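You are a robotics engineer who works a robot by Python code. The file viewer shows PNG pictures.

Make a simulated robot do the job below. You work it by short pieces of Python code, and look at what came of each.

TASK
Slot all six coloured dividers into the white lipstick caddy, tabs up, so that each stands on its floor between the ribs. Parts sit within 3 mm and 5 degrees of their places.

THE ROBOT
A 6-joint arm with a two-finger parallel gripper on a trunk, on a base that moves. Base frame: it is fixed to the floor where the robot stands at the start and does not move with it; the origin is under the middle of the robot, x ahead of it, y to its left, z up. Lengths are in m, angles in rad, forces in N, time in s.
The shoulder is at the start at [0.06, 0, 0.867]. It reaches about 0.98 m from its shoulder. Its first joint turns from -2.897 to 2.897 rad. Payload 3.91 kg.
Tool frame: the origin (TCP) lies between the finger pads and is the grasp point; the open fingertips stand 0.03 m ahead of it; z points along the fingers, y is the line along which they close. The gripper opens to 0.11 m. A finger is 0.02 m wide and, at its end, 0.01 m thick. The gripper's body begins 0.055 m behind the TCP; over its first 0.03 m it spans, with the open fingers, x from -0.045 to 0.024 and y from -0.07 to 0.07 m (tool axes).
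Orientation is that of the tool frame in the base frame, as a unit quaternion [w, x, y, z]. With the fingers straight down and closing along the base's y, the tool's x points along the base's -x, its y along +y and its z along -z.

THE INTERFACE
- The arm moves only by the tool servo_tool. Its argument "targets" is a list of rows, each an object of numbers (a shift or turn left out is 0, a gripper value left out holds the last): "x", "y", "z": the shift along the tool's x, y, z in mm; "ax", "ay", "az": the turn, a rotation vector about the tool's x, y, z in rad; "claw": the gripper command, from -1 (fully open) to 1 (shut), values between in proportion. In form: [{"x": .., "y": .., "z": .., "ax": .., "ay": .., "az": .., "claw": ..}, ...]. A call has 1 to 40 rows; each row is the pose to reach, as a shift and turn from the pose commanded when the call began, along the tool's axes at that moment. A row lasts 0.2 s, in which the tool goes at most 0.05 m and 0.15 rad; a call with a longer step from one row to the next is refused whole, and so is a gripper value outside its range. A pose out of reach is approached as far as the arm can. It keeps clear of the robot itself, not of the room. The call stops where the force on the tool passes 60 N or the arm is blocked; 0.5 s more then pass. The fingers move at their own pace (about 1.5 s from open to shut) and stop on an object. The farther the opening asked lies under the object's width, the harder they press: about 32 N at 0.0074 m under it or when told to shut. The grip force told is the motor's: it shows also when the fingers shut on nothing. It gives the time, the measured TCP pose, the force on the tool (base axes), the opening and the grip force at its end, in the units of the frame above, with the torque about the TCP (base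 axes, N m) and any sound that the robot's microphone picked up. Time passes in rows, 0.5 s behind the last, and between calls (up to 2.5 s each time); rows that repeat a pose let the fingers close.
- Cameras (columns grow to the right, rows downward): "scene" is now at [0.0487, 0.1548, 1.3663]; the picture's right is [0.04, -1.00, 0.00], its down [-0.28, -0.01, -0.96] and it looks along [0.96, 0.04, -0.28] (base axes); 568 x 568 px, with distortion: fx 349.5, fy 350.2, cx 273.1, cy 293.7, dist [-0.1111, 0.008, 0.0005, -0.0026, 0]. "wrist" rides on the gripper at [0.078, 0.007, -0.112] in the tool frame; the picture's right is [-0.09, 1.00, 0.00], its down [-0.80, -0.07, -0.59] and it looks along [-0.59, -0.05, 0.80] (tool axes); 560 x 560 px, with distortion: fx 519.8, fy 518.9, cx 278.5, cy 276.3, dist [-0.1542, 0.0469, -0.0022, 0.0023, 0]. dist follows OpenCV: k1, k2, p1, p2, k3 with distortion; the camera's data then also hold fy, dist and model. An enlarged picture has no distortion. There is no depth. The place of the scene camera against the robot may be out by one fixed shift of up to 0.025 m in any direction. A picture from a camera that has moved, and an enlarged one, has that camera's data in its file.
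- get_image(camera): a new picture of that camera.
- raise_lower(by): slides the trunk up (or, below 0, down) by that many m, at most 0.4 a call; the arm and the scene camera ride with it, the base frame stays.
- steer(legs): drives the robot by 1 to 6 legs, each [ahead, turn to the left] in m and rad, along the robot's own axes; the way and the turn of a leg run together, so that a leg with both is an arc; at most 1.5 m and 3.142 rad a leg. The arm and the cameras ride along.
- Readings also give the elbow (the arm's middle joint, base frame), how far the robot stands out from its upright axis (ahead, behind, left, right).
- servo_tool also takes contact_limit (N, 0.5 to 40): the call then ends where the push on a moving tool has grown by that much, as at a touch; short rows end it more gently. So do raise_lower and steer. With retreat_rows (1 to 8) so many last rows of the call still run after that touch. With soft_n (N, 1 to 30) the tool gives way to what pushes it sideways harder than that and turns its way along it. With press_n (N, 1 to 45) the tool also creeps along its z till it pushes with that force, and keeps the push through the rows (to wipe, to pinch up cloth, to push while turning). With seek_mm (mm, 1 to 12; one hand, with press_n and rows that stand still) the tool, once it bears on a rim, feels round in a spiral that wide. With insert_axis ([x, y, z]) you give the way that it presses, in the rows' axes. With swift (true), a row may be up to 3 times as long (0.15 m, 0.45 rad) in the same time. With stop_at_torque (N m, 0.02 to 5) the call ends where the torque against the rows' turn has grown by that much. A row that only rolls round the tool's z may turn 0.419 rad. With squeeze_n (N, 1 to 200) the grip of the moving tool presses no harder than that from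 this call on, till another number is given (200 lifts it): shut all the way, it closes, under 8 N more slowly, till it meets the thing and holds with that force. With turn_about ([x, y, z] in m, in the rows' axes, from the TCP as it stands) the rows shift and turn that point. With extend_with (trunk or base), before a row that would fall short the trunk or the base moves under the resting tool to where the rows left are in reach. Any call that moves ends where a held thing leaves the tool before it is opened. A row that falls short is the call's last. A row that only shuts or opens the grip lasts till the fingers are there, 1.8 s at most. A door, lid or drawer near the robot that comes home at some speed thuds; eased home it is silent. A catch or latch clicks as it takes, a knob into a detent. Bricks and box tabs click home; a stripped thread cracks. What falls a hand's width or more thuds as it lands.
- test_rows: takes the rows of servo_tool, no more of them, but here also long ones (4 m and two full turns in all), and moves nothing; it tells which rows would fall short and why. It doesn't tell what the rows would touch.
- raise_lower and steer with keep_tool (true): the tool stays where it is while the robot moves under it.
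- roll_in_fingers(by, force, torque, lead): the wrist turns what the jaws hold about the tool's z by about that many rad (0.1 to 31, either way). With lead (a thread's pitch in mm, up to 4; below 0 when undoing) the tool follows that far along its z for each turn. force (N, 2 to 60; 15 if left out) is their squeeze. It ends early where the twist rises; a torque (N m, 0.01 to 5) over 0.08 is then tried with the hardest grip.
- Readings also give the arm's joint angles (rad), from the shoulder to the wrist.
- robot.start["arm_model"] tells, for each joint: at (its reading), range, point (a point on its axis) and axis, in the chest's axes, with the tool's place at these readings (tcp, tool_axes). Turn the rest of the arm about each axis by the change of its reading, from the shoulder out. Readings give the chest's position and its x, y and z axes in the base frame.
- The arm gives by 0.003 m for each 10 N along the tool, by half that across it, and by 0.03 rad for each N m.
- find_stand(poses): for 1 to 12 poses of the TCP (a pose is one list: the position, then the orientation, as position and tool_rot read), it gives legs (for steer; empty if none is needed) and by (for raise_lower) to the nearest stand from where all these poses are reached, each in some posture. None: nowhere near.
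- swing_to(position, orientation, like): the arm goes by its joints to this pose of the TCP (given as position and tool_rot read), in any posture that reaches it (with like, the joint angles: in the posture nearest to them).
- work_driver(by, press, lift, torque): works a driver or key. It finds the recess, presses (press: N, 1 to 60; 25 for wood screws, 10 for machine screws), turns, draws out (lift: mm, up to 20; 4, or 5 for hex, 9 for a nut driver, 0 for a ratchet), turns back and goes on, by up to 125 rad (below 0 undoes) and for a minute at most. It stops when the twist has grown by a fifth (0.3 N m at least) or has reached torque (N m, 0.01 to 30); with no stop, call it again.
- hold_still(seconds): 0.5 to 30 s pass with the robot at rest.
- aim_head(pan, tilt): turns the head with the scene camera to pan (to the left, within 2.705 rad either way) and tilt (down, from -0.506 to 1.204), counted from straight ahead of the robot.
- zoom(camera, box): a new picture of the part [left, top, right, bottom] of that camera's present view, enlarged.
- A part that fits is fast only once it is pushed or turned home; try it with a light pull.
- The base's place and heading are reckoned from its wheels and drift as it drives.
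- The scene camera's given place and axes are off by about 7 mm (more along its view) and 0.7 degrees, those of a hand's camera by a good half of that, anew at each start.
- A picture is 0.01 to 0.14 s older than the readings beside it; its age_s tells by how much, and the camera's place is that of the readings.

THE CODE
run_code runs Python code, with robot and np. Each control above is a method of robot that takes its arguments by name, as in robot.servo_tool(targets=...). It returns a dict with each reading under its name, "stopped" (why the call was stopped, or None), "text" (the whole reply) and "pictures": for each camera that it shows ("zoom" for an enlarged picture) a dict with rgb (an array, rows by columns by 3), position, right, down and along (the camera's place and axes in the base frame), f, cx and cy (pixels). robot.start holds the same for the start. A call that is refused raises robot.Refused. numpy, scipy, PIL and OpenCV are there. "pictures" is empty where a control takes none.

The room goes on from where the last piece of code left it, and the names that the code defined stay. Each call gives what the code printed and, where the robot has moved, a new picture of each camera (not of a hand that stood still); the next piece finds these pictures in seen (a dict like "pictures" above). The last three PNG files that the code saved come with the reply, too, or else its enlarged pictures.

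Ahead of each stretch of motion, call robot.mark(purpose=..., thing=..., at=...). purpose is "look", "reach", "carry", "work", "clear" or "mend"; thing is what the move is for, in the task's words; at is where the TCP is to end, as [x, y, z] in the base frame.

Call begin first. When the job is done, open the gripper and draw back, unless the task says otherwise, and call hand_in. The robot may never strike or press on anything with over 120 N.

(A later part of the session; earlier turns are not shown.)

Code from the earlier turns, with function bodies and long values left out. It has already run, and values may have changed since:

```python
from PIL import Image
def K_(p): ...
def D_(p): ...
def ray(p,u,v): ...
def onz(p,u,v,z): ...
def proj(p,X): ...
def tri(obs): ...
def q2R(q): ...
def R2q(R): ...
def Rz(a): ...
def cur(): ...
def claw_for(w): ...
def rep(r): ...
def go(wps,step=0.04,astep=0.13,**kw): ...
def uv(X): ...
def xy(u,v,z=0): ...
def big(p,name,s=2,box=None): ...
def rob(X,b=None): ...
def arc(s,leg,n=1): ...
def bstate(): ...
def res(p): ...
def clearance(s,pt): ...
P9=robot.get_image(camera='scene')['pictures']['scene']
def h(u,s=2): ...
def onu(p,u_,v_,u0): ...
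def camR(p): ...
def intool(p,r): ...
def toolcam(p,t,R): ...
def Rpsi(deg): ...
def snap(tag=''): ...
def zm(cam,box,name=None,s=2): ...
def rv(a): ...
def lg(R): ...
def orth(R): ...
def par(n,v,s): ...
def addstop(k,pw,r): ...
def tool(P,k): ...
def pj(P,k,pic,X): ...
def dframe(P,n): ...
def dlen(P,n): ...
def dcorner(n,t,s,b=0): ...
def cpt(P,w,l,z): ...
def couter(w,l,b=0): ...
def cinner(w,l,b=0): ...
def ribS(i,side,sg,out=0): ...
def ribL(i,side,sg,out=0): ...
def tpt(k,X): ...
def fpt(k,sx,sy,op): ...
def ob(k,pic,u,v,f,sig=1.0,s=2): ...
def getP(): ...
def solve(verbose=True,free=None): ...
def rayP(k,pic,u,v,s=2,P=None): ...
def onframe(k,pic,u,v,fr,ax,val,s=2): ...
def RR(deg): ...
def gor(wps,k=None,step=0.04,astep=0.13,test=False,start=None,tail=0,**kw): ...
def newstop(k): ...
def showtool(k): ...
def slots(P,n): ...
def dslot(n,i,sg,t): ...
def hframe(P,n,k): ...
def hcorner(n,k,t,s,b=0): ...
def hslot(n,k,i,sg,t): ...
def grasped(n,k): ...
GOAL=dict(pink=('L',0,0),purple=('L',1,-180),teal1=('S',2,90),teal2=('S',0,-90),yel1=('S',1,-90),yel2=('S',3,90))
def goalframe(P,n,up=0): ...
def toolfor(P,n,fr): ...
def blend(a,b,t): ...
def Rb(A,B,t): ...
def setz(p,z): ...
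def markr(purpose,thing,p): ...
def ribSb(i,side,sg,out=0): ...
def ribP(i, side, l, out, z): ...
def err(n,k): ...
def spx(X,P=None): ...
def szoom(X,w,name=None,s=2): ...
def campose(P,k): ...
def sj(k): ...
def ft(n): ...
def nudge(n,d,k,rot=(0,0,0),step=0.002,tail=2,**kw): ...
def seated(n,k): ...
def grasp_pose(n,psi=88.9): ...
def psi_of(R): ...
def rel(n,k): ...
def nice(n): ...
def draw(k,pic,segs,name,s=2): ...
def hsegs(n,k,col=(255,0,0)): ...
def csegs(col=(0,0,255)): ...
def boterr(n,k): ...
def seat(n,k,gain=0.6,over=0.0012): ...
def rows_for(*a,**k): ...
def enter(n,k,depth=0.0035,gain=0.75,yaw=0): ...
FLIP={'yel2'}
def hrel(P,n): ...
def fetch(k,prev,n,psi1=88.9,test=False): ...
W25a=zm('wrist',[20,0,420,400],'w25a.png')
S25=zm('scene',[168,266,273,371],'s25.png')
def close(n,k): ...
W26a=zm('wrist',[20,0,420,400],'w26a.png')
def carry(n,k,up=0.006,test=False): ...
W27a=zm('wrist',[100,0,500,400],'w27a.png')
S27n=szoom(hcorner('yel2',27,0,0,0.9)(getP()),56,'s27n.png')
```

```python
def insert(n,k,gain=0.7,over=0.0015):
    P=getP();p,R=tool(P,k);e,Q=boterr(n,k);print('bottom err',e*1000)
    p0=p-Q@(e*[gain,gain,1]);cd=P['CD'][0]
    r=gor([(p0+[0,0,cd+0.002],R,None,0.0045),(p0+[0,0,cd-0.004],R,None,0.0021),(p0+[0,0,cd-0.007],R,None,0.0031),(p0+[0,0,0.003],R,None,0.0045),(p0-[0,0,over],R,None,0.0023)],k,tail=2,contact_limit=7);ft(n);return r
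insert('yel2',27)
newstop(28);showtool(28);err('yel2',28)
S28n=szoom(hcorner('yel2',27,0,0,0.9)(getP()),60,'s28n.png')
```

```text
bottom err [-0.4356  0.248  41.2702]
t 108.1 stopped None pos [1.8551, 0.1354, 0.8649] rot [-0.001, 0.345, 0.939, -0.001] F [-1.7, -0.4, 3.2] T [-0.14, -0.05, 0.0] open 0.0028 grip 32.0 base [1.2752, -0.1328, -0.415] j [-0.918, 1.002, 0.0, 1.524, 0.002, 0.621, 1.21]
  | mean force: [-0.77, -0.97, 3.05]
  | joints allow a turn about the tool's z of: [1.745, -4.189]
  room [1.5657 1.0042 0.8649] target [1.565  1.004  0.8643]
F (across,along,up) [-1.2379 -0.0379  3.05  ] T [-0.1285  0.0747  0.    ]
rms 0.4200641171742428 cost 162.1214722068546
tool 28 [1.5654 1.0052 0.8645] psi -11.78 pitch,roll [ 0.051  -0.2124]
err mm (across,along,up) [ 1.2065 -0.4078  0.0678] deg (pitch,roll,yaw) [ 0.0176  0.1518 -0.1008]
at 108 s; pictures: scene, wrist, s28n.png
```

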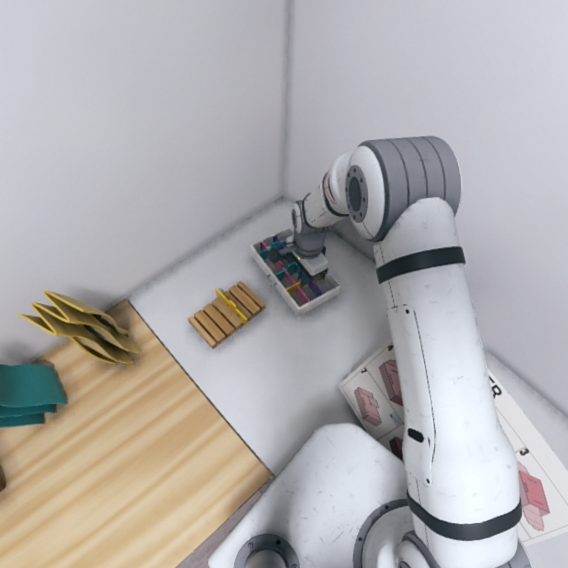

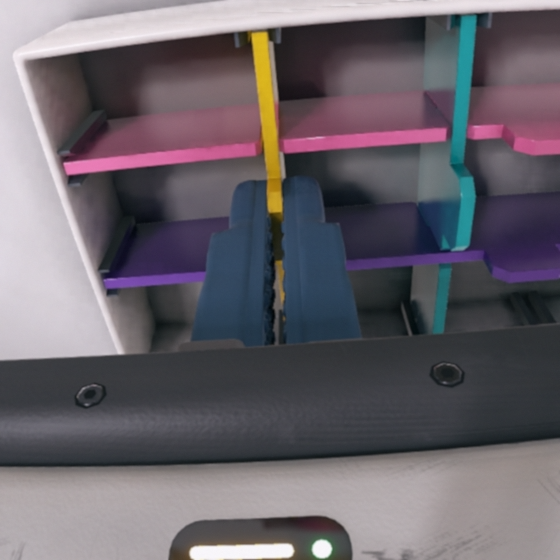

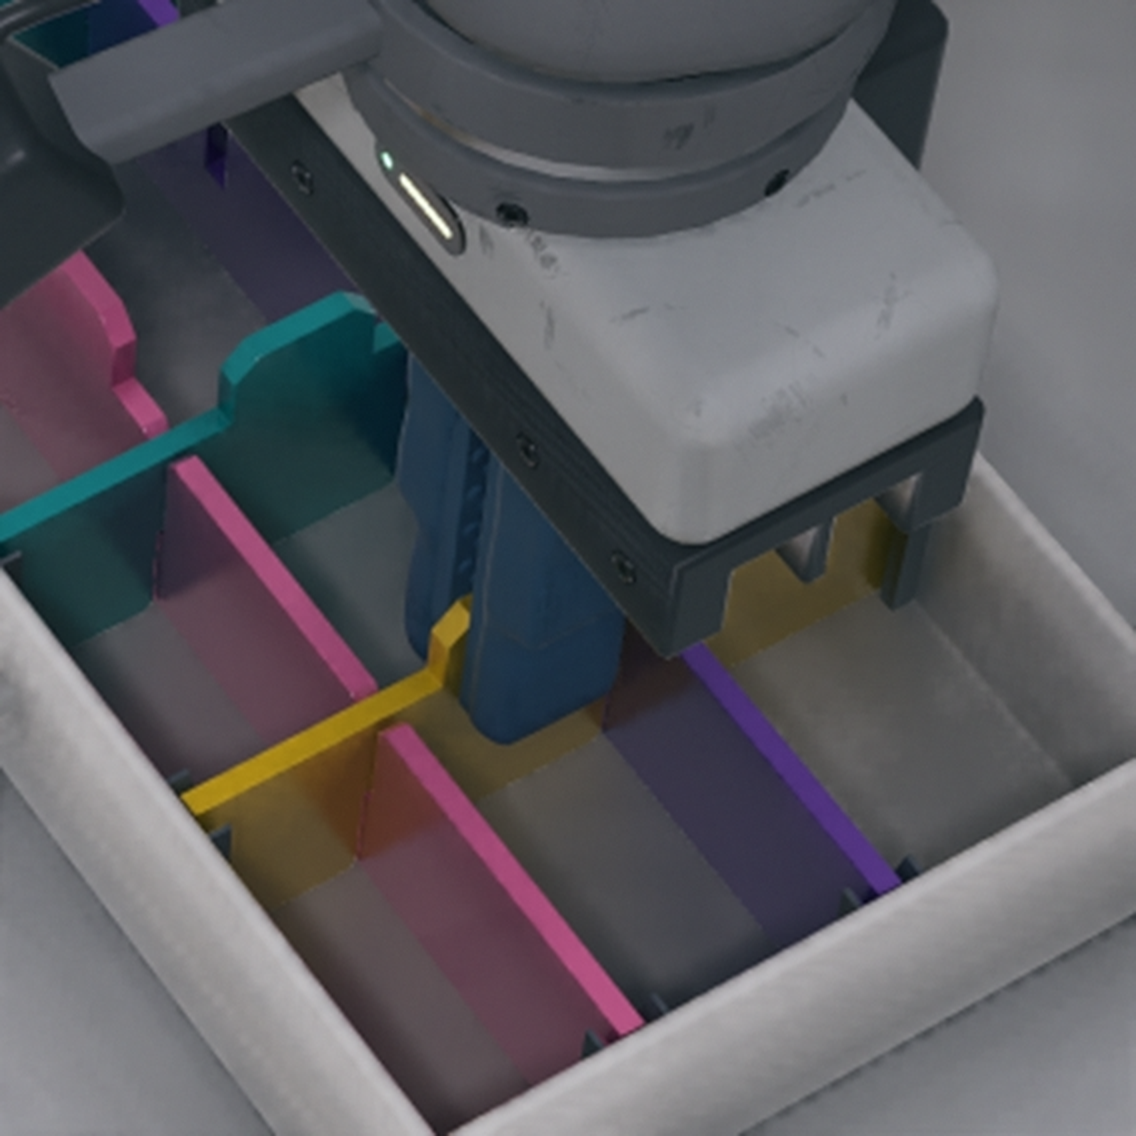

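```python
fetch(28,'yellow divider','yel1',88.9)
newstop(29);showtool(29);rel('yel1',29)
W29a=zm('wrist',[60,0,460,400],'w29a.png')
S29=zm('scene',[168,266,273,371],'s29.png')
```

```text
t 110.0 stopped None pos [1.8546, 0.1359, 0.9013] rot [-0.001, 0.345, 0.939, -0.001] F [-0.5, -0.5, -0.3] T [0.02, -0.02, -0.01] open 0.0182 grip 0.0 base [1.2753, -0.1328, -0.415] j [-0.918, 0.932, 0.0, 1.548, 0.002, 0.667, 1.21]
  | joints allow a turn about the tool's z of: [1.745, -4.189]
  room [1.565  1.0044 0.9013] target [1.5654 1.0052 0.9   ]
t 113.7 stopped None pos [1.7257, 0.2783, 0.8705] rot [0.0, -0.504, 0.864, 0.002] F [0.9, -0.2, -0.6] T [0.0, 0.02, -0.05] open 0.0182 grip 0.0 base [1.2752, -0.1327, -0.415] j [-1.241, 0.969, 0.0, 1.585, 0.005, 0.586, -0.232]
  | joints allow a turn about the tool's z of: [3.142, -2.793]
  room [1.3838 1.068  0.8705] target [1.3835 1.0706 0.8688]
rms 0.4200641171742428 cost 162.48267667518002
tool 29 [1.3834 1.068  0.8703] psi 89.02 pitch,roll [-0.1199  0.1848]
TCP in divider [ -0.0433 -11.4127  27.0572]
at 114 s; pictures: scene, wrist, w29a.png, s29.png
```

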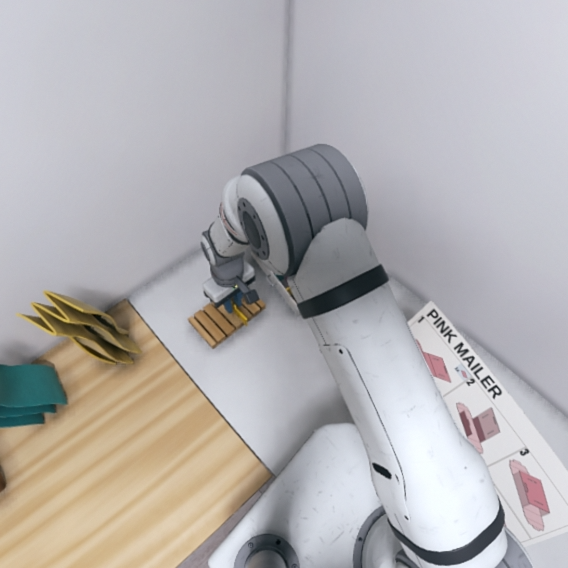

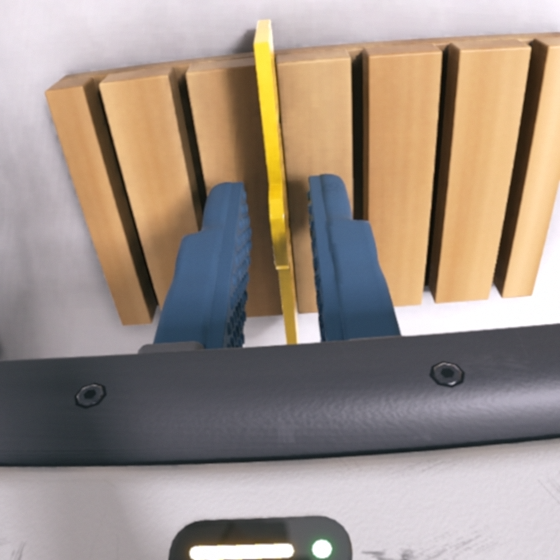

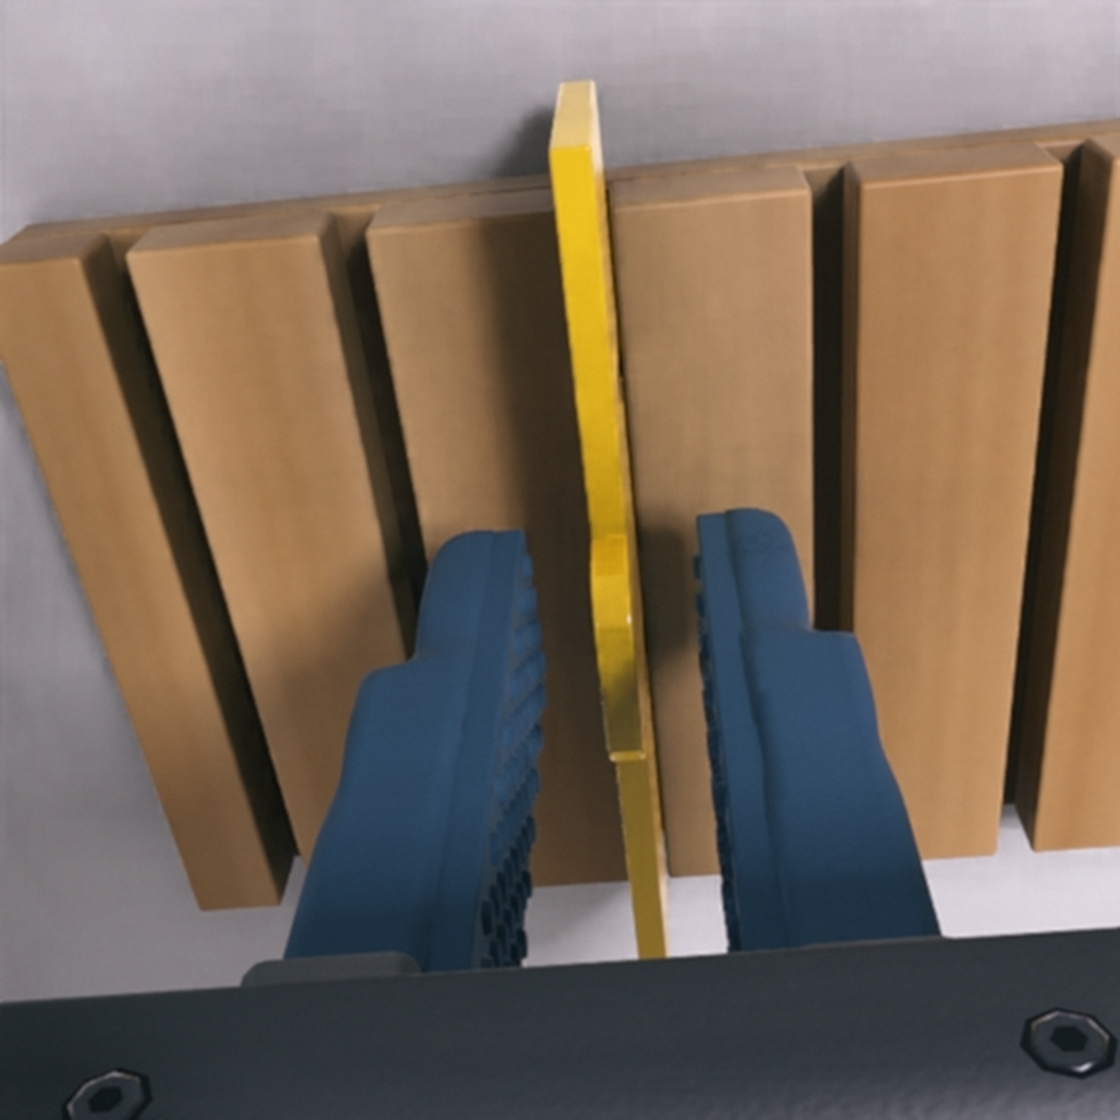

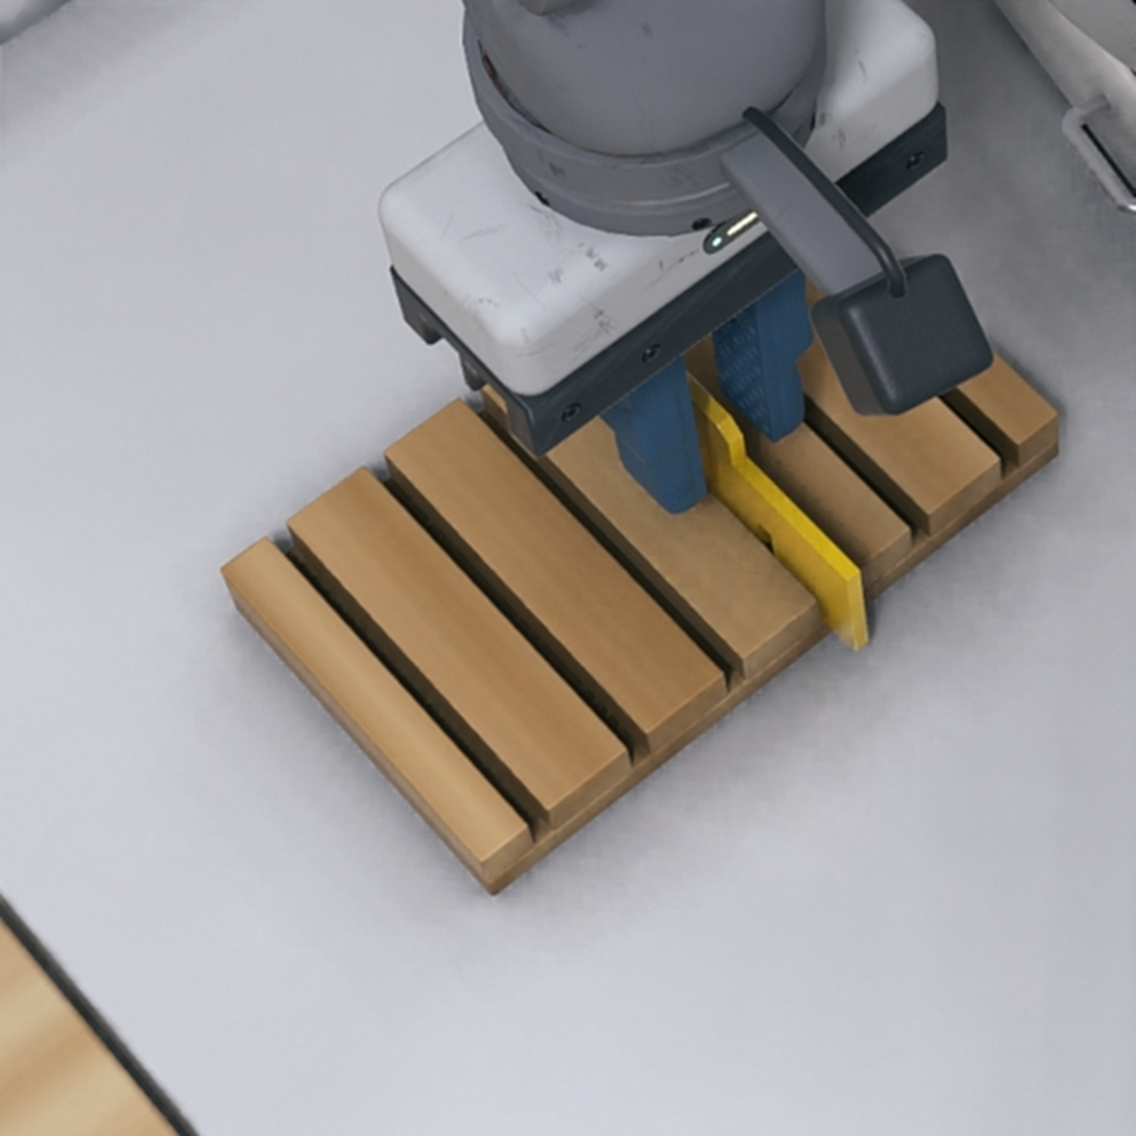

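```python
for (u,v),f in [((549,149),dcorner('yel1',1,-1)),((590,146),dcorner('yel1',-1,-1)),((561,83),dcorner('yel1',1,-1,1)),((594,80),dcorner('yel1',-1,-1,1))]: ob(29,W29a,u,v,f,1.2)
ob(sj(29),S29,707,497,fpt(29,1,1,0.0182),1.5);ob(sj(29),S29,773,443,fpt(29,1,-1,0.0182),1.5);ob(sj(29),S29,845,582,dcorner('yel1',-1,-1))
solve(False,['k29','jS29']);showtool(29)
close('yel1',29)
newstop(30);showtool(30)
W30a=zm('wrist',[60,0,460,400],'w30a.png')
S30=zm('scene',[168,266,273,371],'s30.png')
```

```text
rms 0.41960928379806683 cost 163.715752189691
tool 29 [1.3836 1.0681 0.8703] psi 89.02 pitch,roll [-0.1256  0.16  ]
TCP in divider [  0.1569 -11.3128  27.0352]
t 114.5 stopped None pos [1.7259, 0.2784, 0.8703] rot [0.0, -0.504, 0.864, 0.001] F [0.1, -0.3, 0.3] T [0.01, -0.02, 0.0] open 0.0036 grip 32.0 base [1.2752, -0.1328, -0.415] j [-1.241, 0.97, 0.0, 1.585, 0.005, 0.586, -0.232]
  | mean force: [0.02, -0.31, 0.16]
  | joints allow a turn about the tool's z of: [3.142, -2.793]
  room [1.3839 1.0682 0.8703] target [1.3836 1.0681 0.8703]
rms 0.41960928379806683 cost 164.30542694351553
tool 30 [1.3836 1.0681 0.8701] psi 89.02 pitch,roll [-0.1021  0.1363]
at 115 s; pictures: scene, wrist, w30a.png, s30.png
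```

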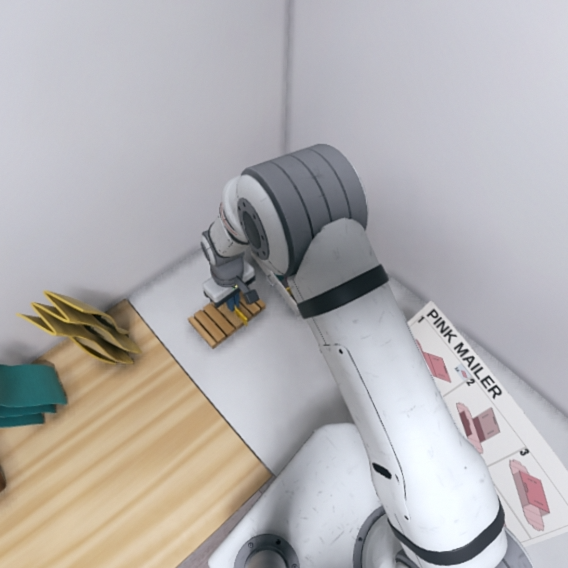

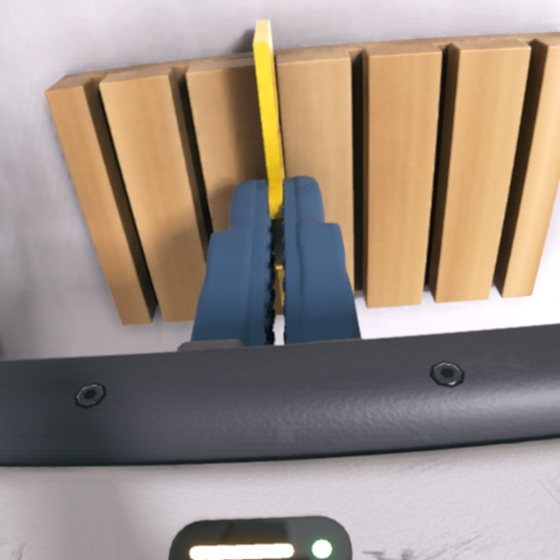

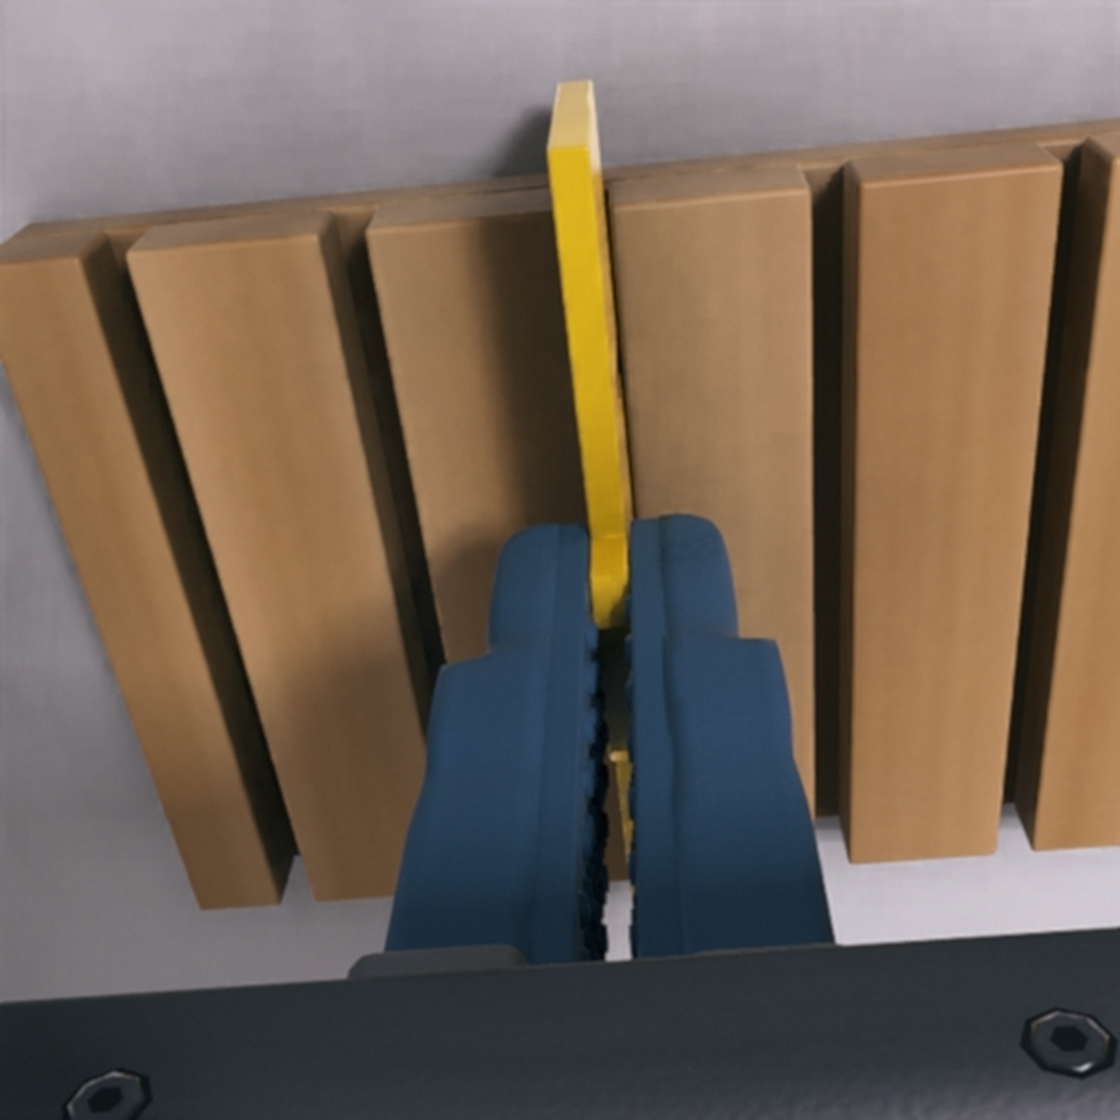

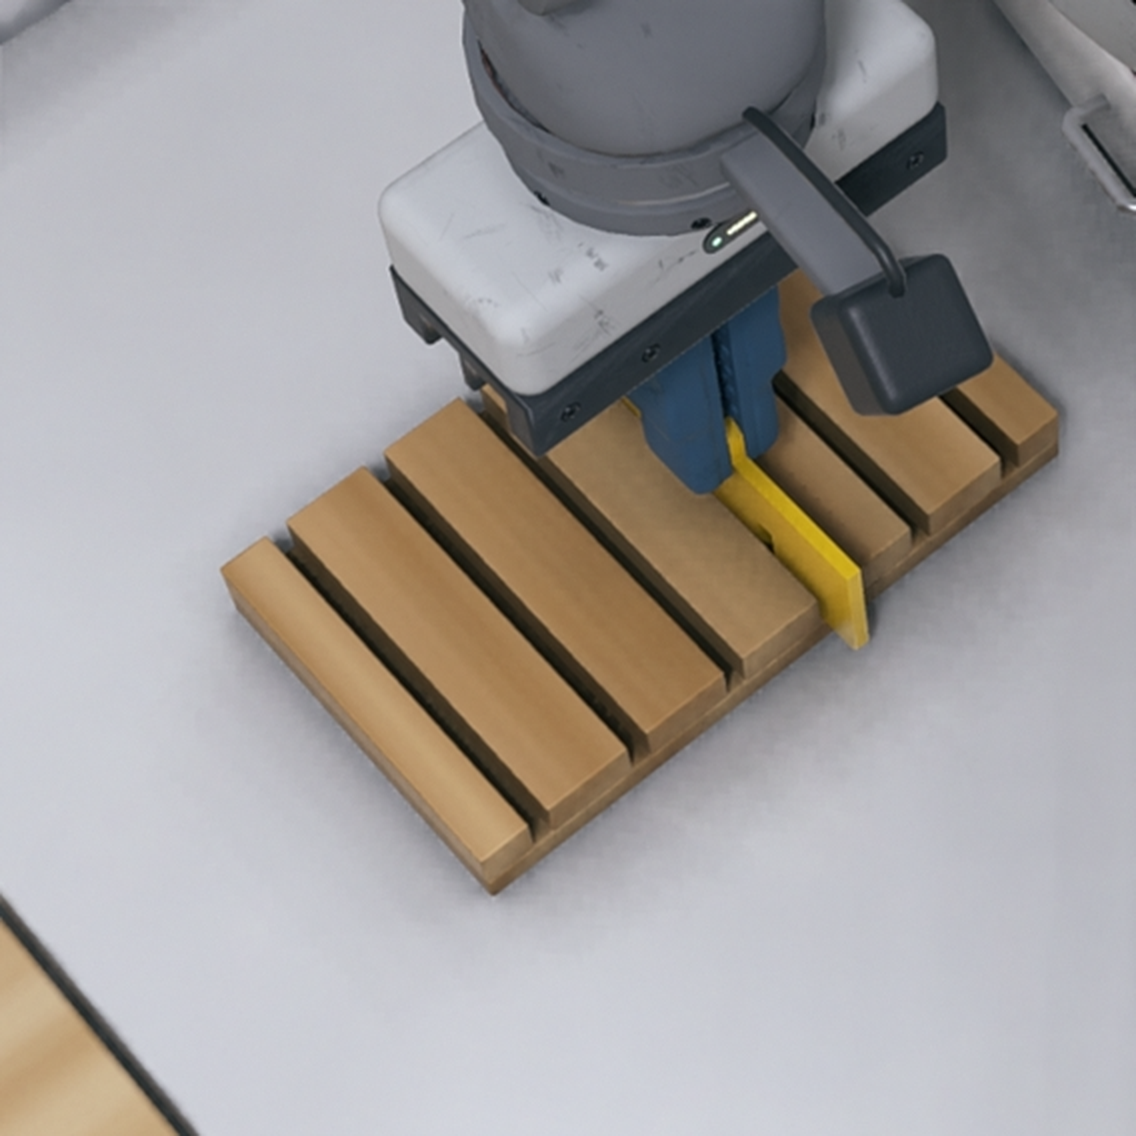

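```python
grasped('yel1',30)
for (u,v),f in [((546,149),hcorner('yel1',30,1,-1)),((587,146),hcorner('yel1',30,-1,-1)),((558,83),hcorner('yel1',30,1,-1,1)),((592,80),hcorner('yel1',30,-1,-1,1))]: ob(30,W30a,u,v,f,1.2)
solve(['h_yel1'],['k29','k30','jS29','h_yel1']);showtool(30)
carry('yel1',30,test=True)
carry('yel1',30)
newstop(31);showtool(31);err('yel1',31)
W31a=zm('wrist',[70,0,470,400],'w31a.png')
S31n=szoom(hcorner('yel1',31,0,0,0.9)(getP()),56,'s31n.png')
```

```text
h_yel1 [-0.0001 -0.0112  0.0268 -0.0018 -0.0008  0.0005] +- [0.0002 0.0001 0.0004 0.0016 0.0033 0.0027]
rms 0.4187213205120315 cost 164.88182237258602
tool 30 [1.3836 1.0682 0.87  ] psi 89.01 pitch,roll [-0.1025  0.1372]
turn -100.70920050371805 [1.5823 1.1036 0.9103]
20 every row is in reach
t 119.0 stopped None pos [1.9182, 0.2141, 0.9104] rot [0.001, 0.343, 0.939, 0.003] F [-1.3, -0.3, -0.5] T [-0.01, -0.02, 0.01] open 0.0028 grip 32.3 base [1.2753, -0.1328, -0.415] j [-0.976, 1.115, 0.0, 1.103, 0.002, 0.916, 1.262]
  | joints allow a turn about the tool's z of: [1.745, -4.189]
  room [1.5836 1.1034 0.9104] target [1.5823 1.1036 0.9103]
rms 0.4187213205120315 cost 166.5605835604759
tool 31 [1.5828 1.1036 0.91  ] psi -11.64 pitch,roll [-0.063   0.3769]
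err mm (across,along,up) [-0.2547  0.4425 43.8173] deg (pitch,roll,yaw) [-0.039   0.3334  0.0895]
at 119 s; pictures: scene, wrist, w31a.png, s31n.png
```

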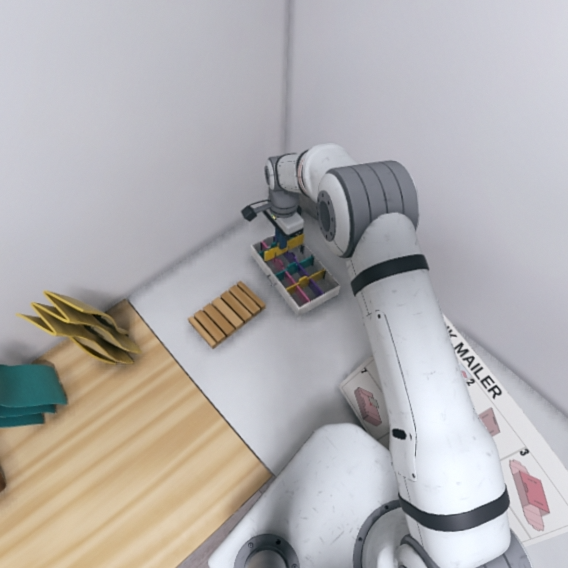

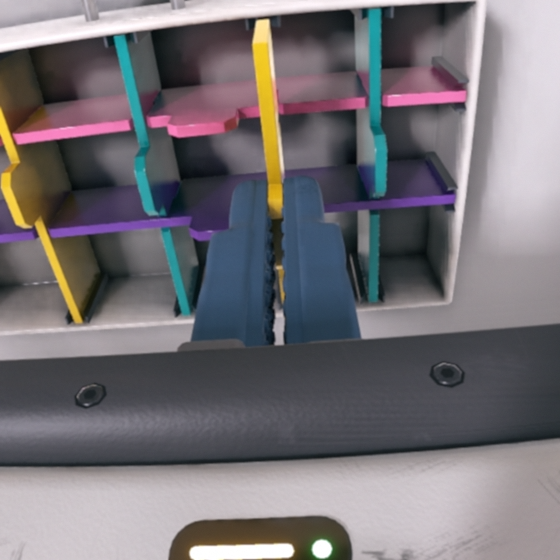

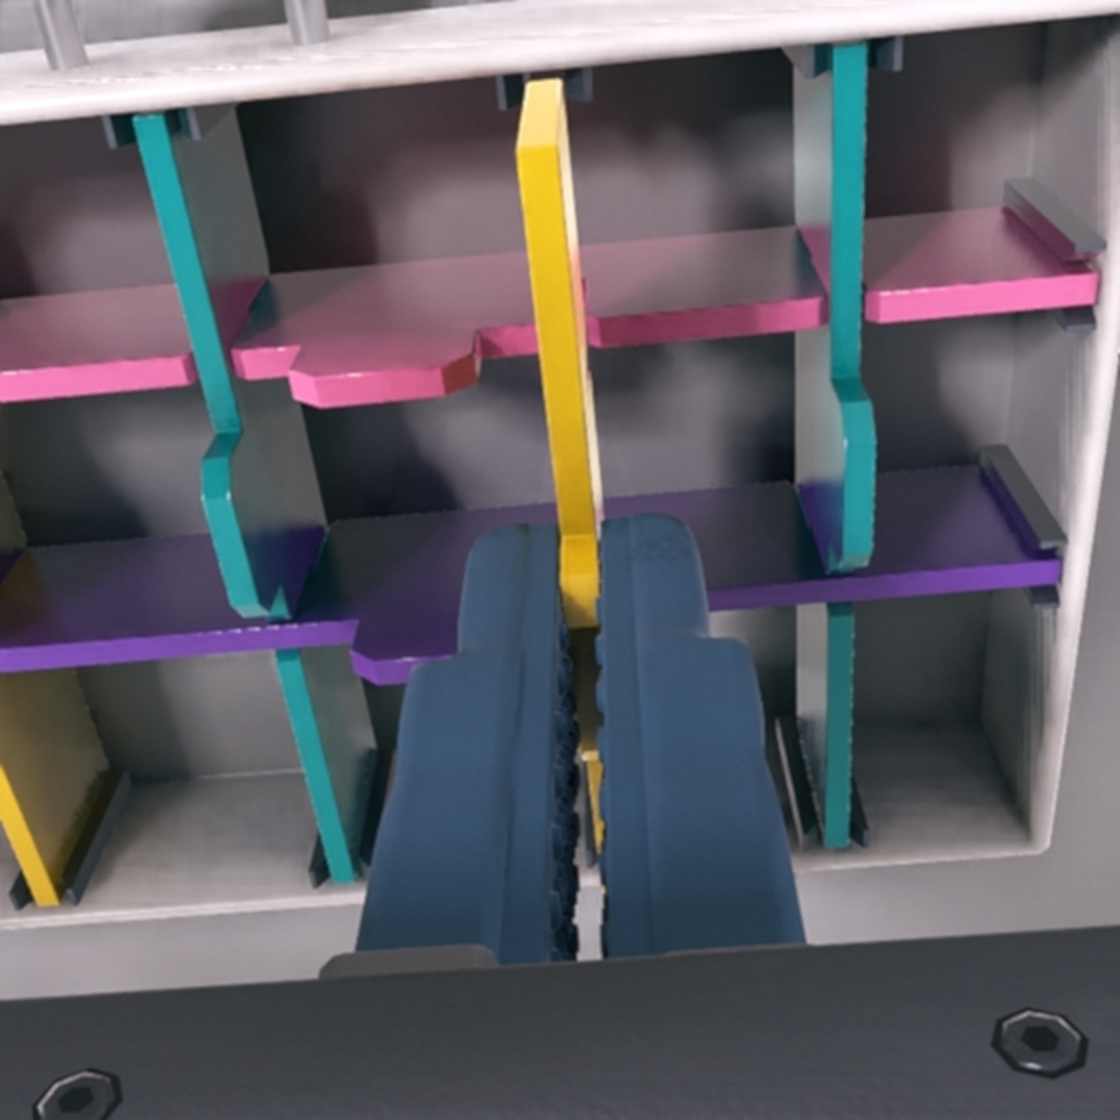

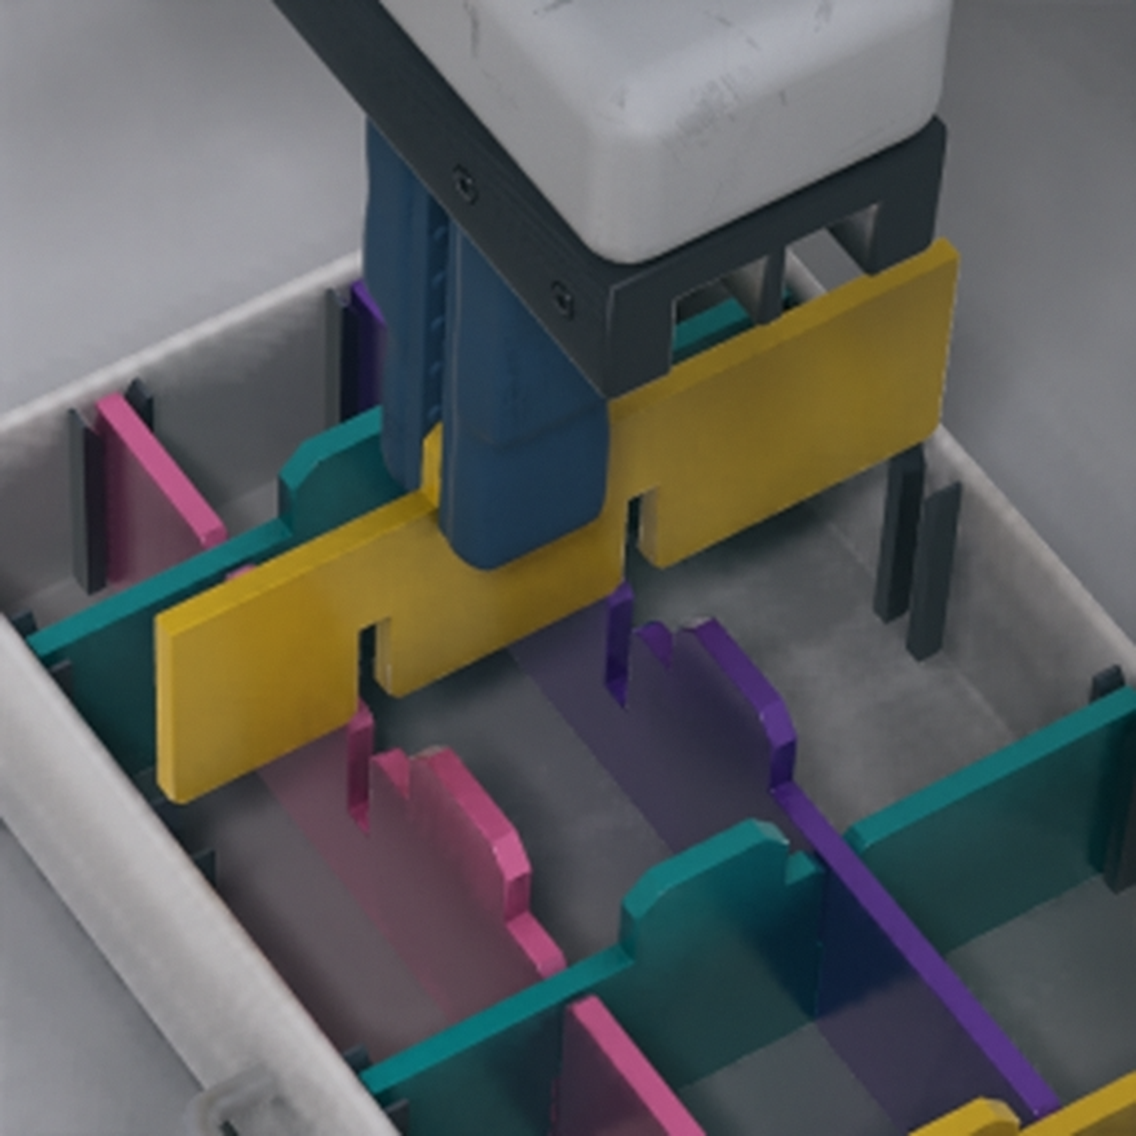

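```python
for (u,v),f in [((499,109),ribS(1,-1,-1,1)),((593,99),ribS(1,-1,1,1)),((110,149),ribS(2,-1,-1,1)),((201,140),ribS(2,-1,1,1)),((806,79),ribS(0,-1,-1,1)),((902,69),ribS(0,-1,1,1)),((1094,328),ribL(0,1,1)),((1064,331),ribL(0,1,1,1)),((1064,544),ribL(1,1,-1)),((1057,604),ribL(1,1,1)),((1033,607),ribL(1,1,1,1)),((804,849),ribS(0,1,-1)),((868,845),ribS(0,1,1)),((314,889),ribS(2,1,-1)),((16,911),ribS(3,1,-1)),((79,905),ribS(3,1,1)),((776,720),ribP(0,1,-2,1,1)),((515,149),hcorner('yel1',31,1,-1)),((556,146),hcorner('yel1',31,-1,-1))]: ob(31,W31a,u,v,f,1.5)
for (u,v),f in [((156,615),hcorner('yel1',31,-1,-1)),((171,635),hcorner('yel1',31,1,-1)),((943,237),hcorner('yel1',31,-1,1)),((959,255),hcorner('yel1',31,1,1)),((961,480),ribS(1,1,-1)),((216,846),ribS(1,-1,-1,1)),((1119,662),ribS(2,1,1)),((71,406),ribL(0,1,-1)),((137,376),ribL(0,1,1)),((328,286),ribL(1,1,-1))]: ob(sj(31),S31n,u,v,f,2.0)
solve(False,['k31','jS31','h_yel1']);showtool(31);err('yel1',31);e=boterr('yel1',31)[0]*1000;print(e)
if np.abs(e[:2]).max()<1.0:
    insert('yel1',31)
    newstop(32);showtool(32);err('yel1',32)
    S32n=szoom(hcorner('yel1',31,0,0,0.9)(getP()),60,'s32n.png')
```

```text
rms 0.42243926665675263 cost 175.94139308702617
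tool 31 [1.5819 1.104  0.91  ] psi -11.62 pitch,roll [0.0165 0.418 ]
err mm (across,along,up) [-0.4907 -0.5883 43.7971] deg (pitch,roll,yaw) [-0.1175  0.4031  0.1543]
[-0.7315 -0.6588 42.4673]
bottom err [-0.7315 -0.6588 42.4673]
t 122.1 stopped None pos [1.9165, 0.2144, 0.8678] rot [0.002, 0.343, 0.939, 0.003] F [-0.3, -0.9, 2.4] T [-0.05, -0.05, 0.01] open 0.0028 grip 32.4 base [1.2752, -0.1328, -0.415] j [-0.976, 1.189, 0.0, 1.079, 0.0, 0.866, 1.262]
  | mean force: [-0.03, 0.22, 2.61]
  | joints allow a turn about the tool's z of: [1.745, -4.189]
  room [1.582  1.1029 0.8678] target [1.5822 1.1034 0.866 ]
F (across,along,up) [-0.1487 -0.1649  2.61  ] T [ 0.0705 -0.0059  0.01  ]
rms 0.42243926665675263 cost 175.82368720744492
tool 32 [1.5818 1.1028 0.8676] psi -11.63 pitch,roll [-0.1181  0.4159]
err mm (across,along,up) [ 0.635  -0.3985  1.4467] deg (pitch,roll,yaw) [0.0171 0.4009 0.1465]
at 122 s; pictures: scene, wrist, s32n.png
```

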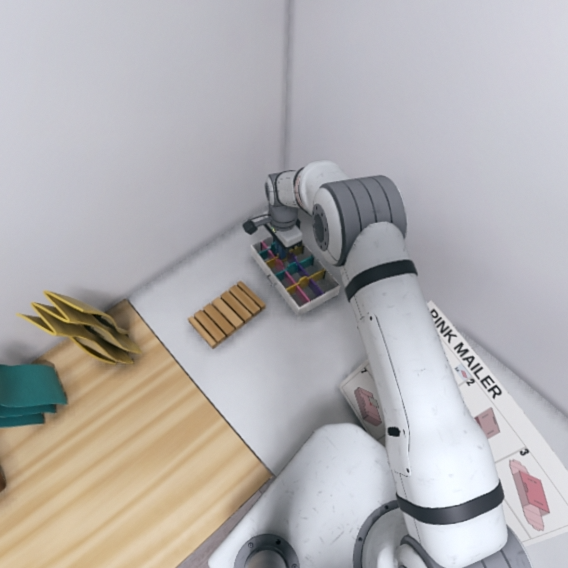

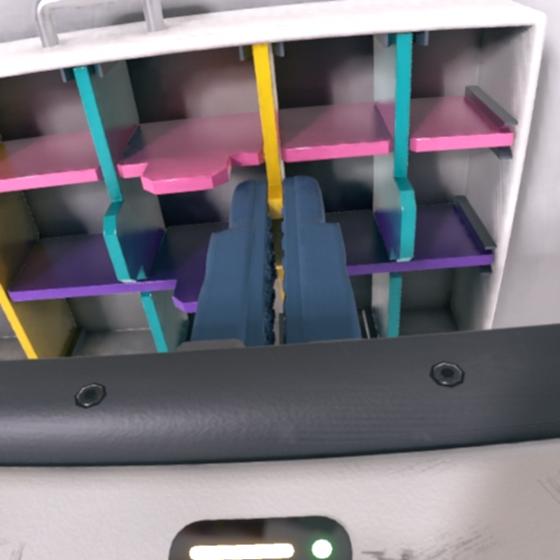

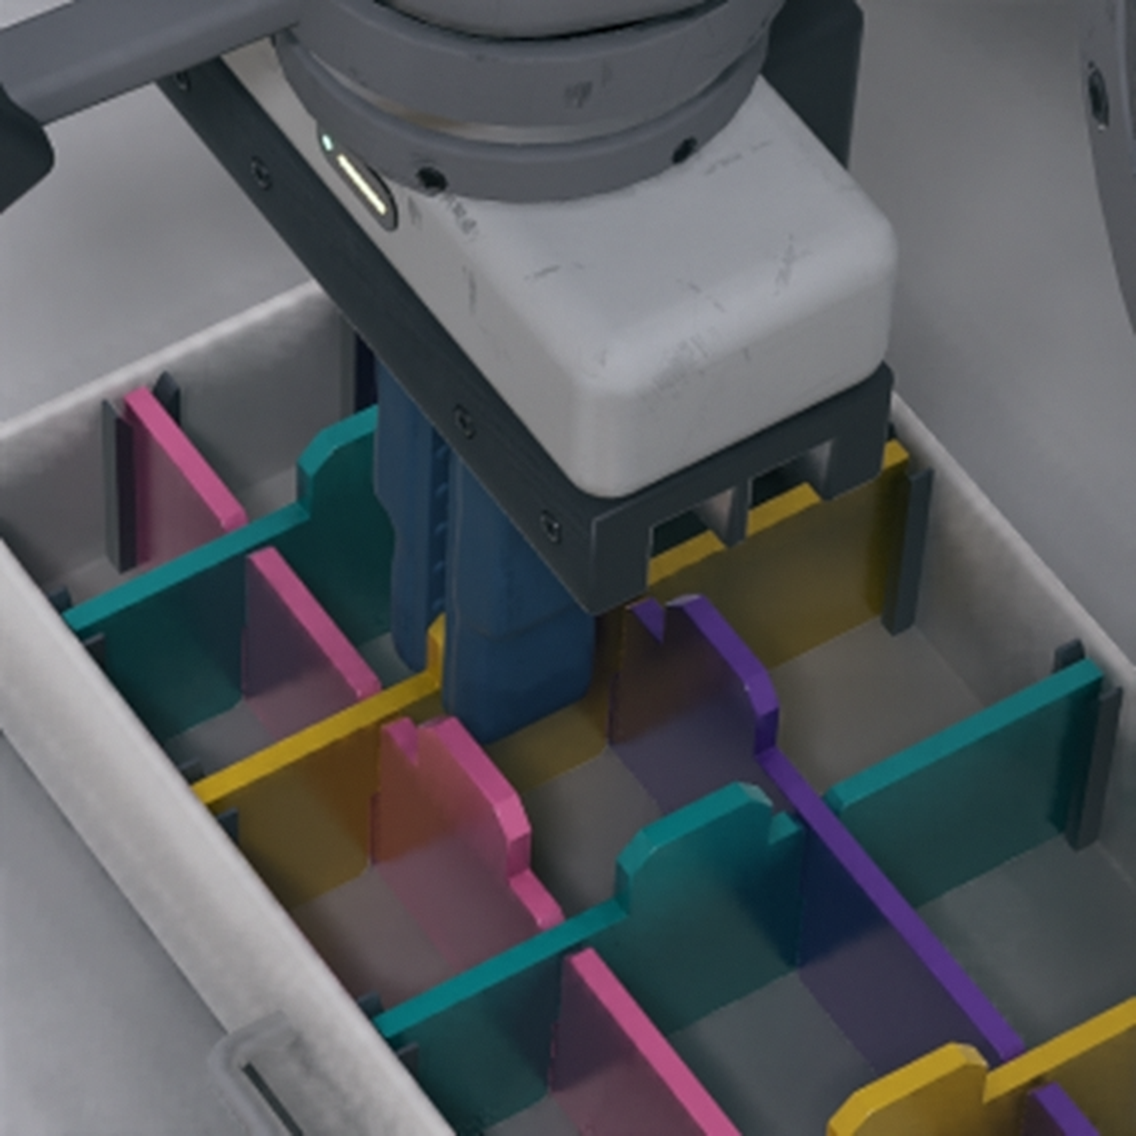

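```python
P=getP();p0,R=tool(P,32);c=claw_for(0.018);end=np.array([1.54,1.065,1.04])
markr('clear','yellow divider',end)
gor([(p0+[0,0,0.001],R,c),(p0+[0,0,0.001],R,c),(p0+[0,0,0.004],R),(setz(p0,0.905),R,None,0.018),(setz(blend(p0,end,0.08),0.94),R),(end,R,-1.0,0.03)],32)
newstop(33);showtool(33)
W33=zm('wrist',[50,0,490,440],'w33.png')
S33=zm('scene',[243,220,348,325],'s33.png')
Pend=robot.get_image(camera='scene')['pictures']['scene']
Image.fromarray(np.hstack([P9['rgb'],Pend['rgb']])).save('cmp.png')
```

```text
t 124.6 stopped None pos [1.8654, 0.2053, 1.0354] rot [0.002, 0.343, 0.939, 0.002] F [-0.2, 0.5, 0.0] T [0.01, -0.01, -0.02] open 0.1098 grip 1.5 base [1.2753, -0.1328, -0.415] j [-1.005, 0.808, 0.0, 1.349, -0.002, 0.979, 1.293]
  | joints allow a turn about the tool's z of: [1.571, -4.189]
  room [1.5414 1.0705 1.0354] target [1.54  1.065 1.04 ]
rms 0.42243926665675263 cost 177.94847942163562
tool 33 [1.5407 1.0701 1.0354] psi -11.58 pitch,roll [-0.1542  0.2269]
at 125 s; pictures: scene, wrist, w33.png, s33.png, cmp.png
```

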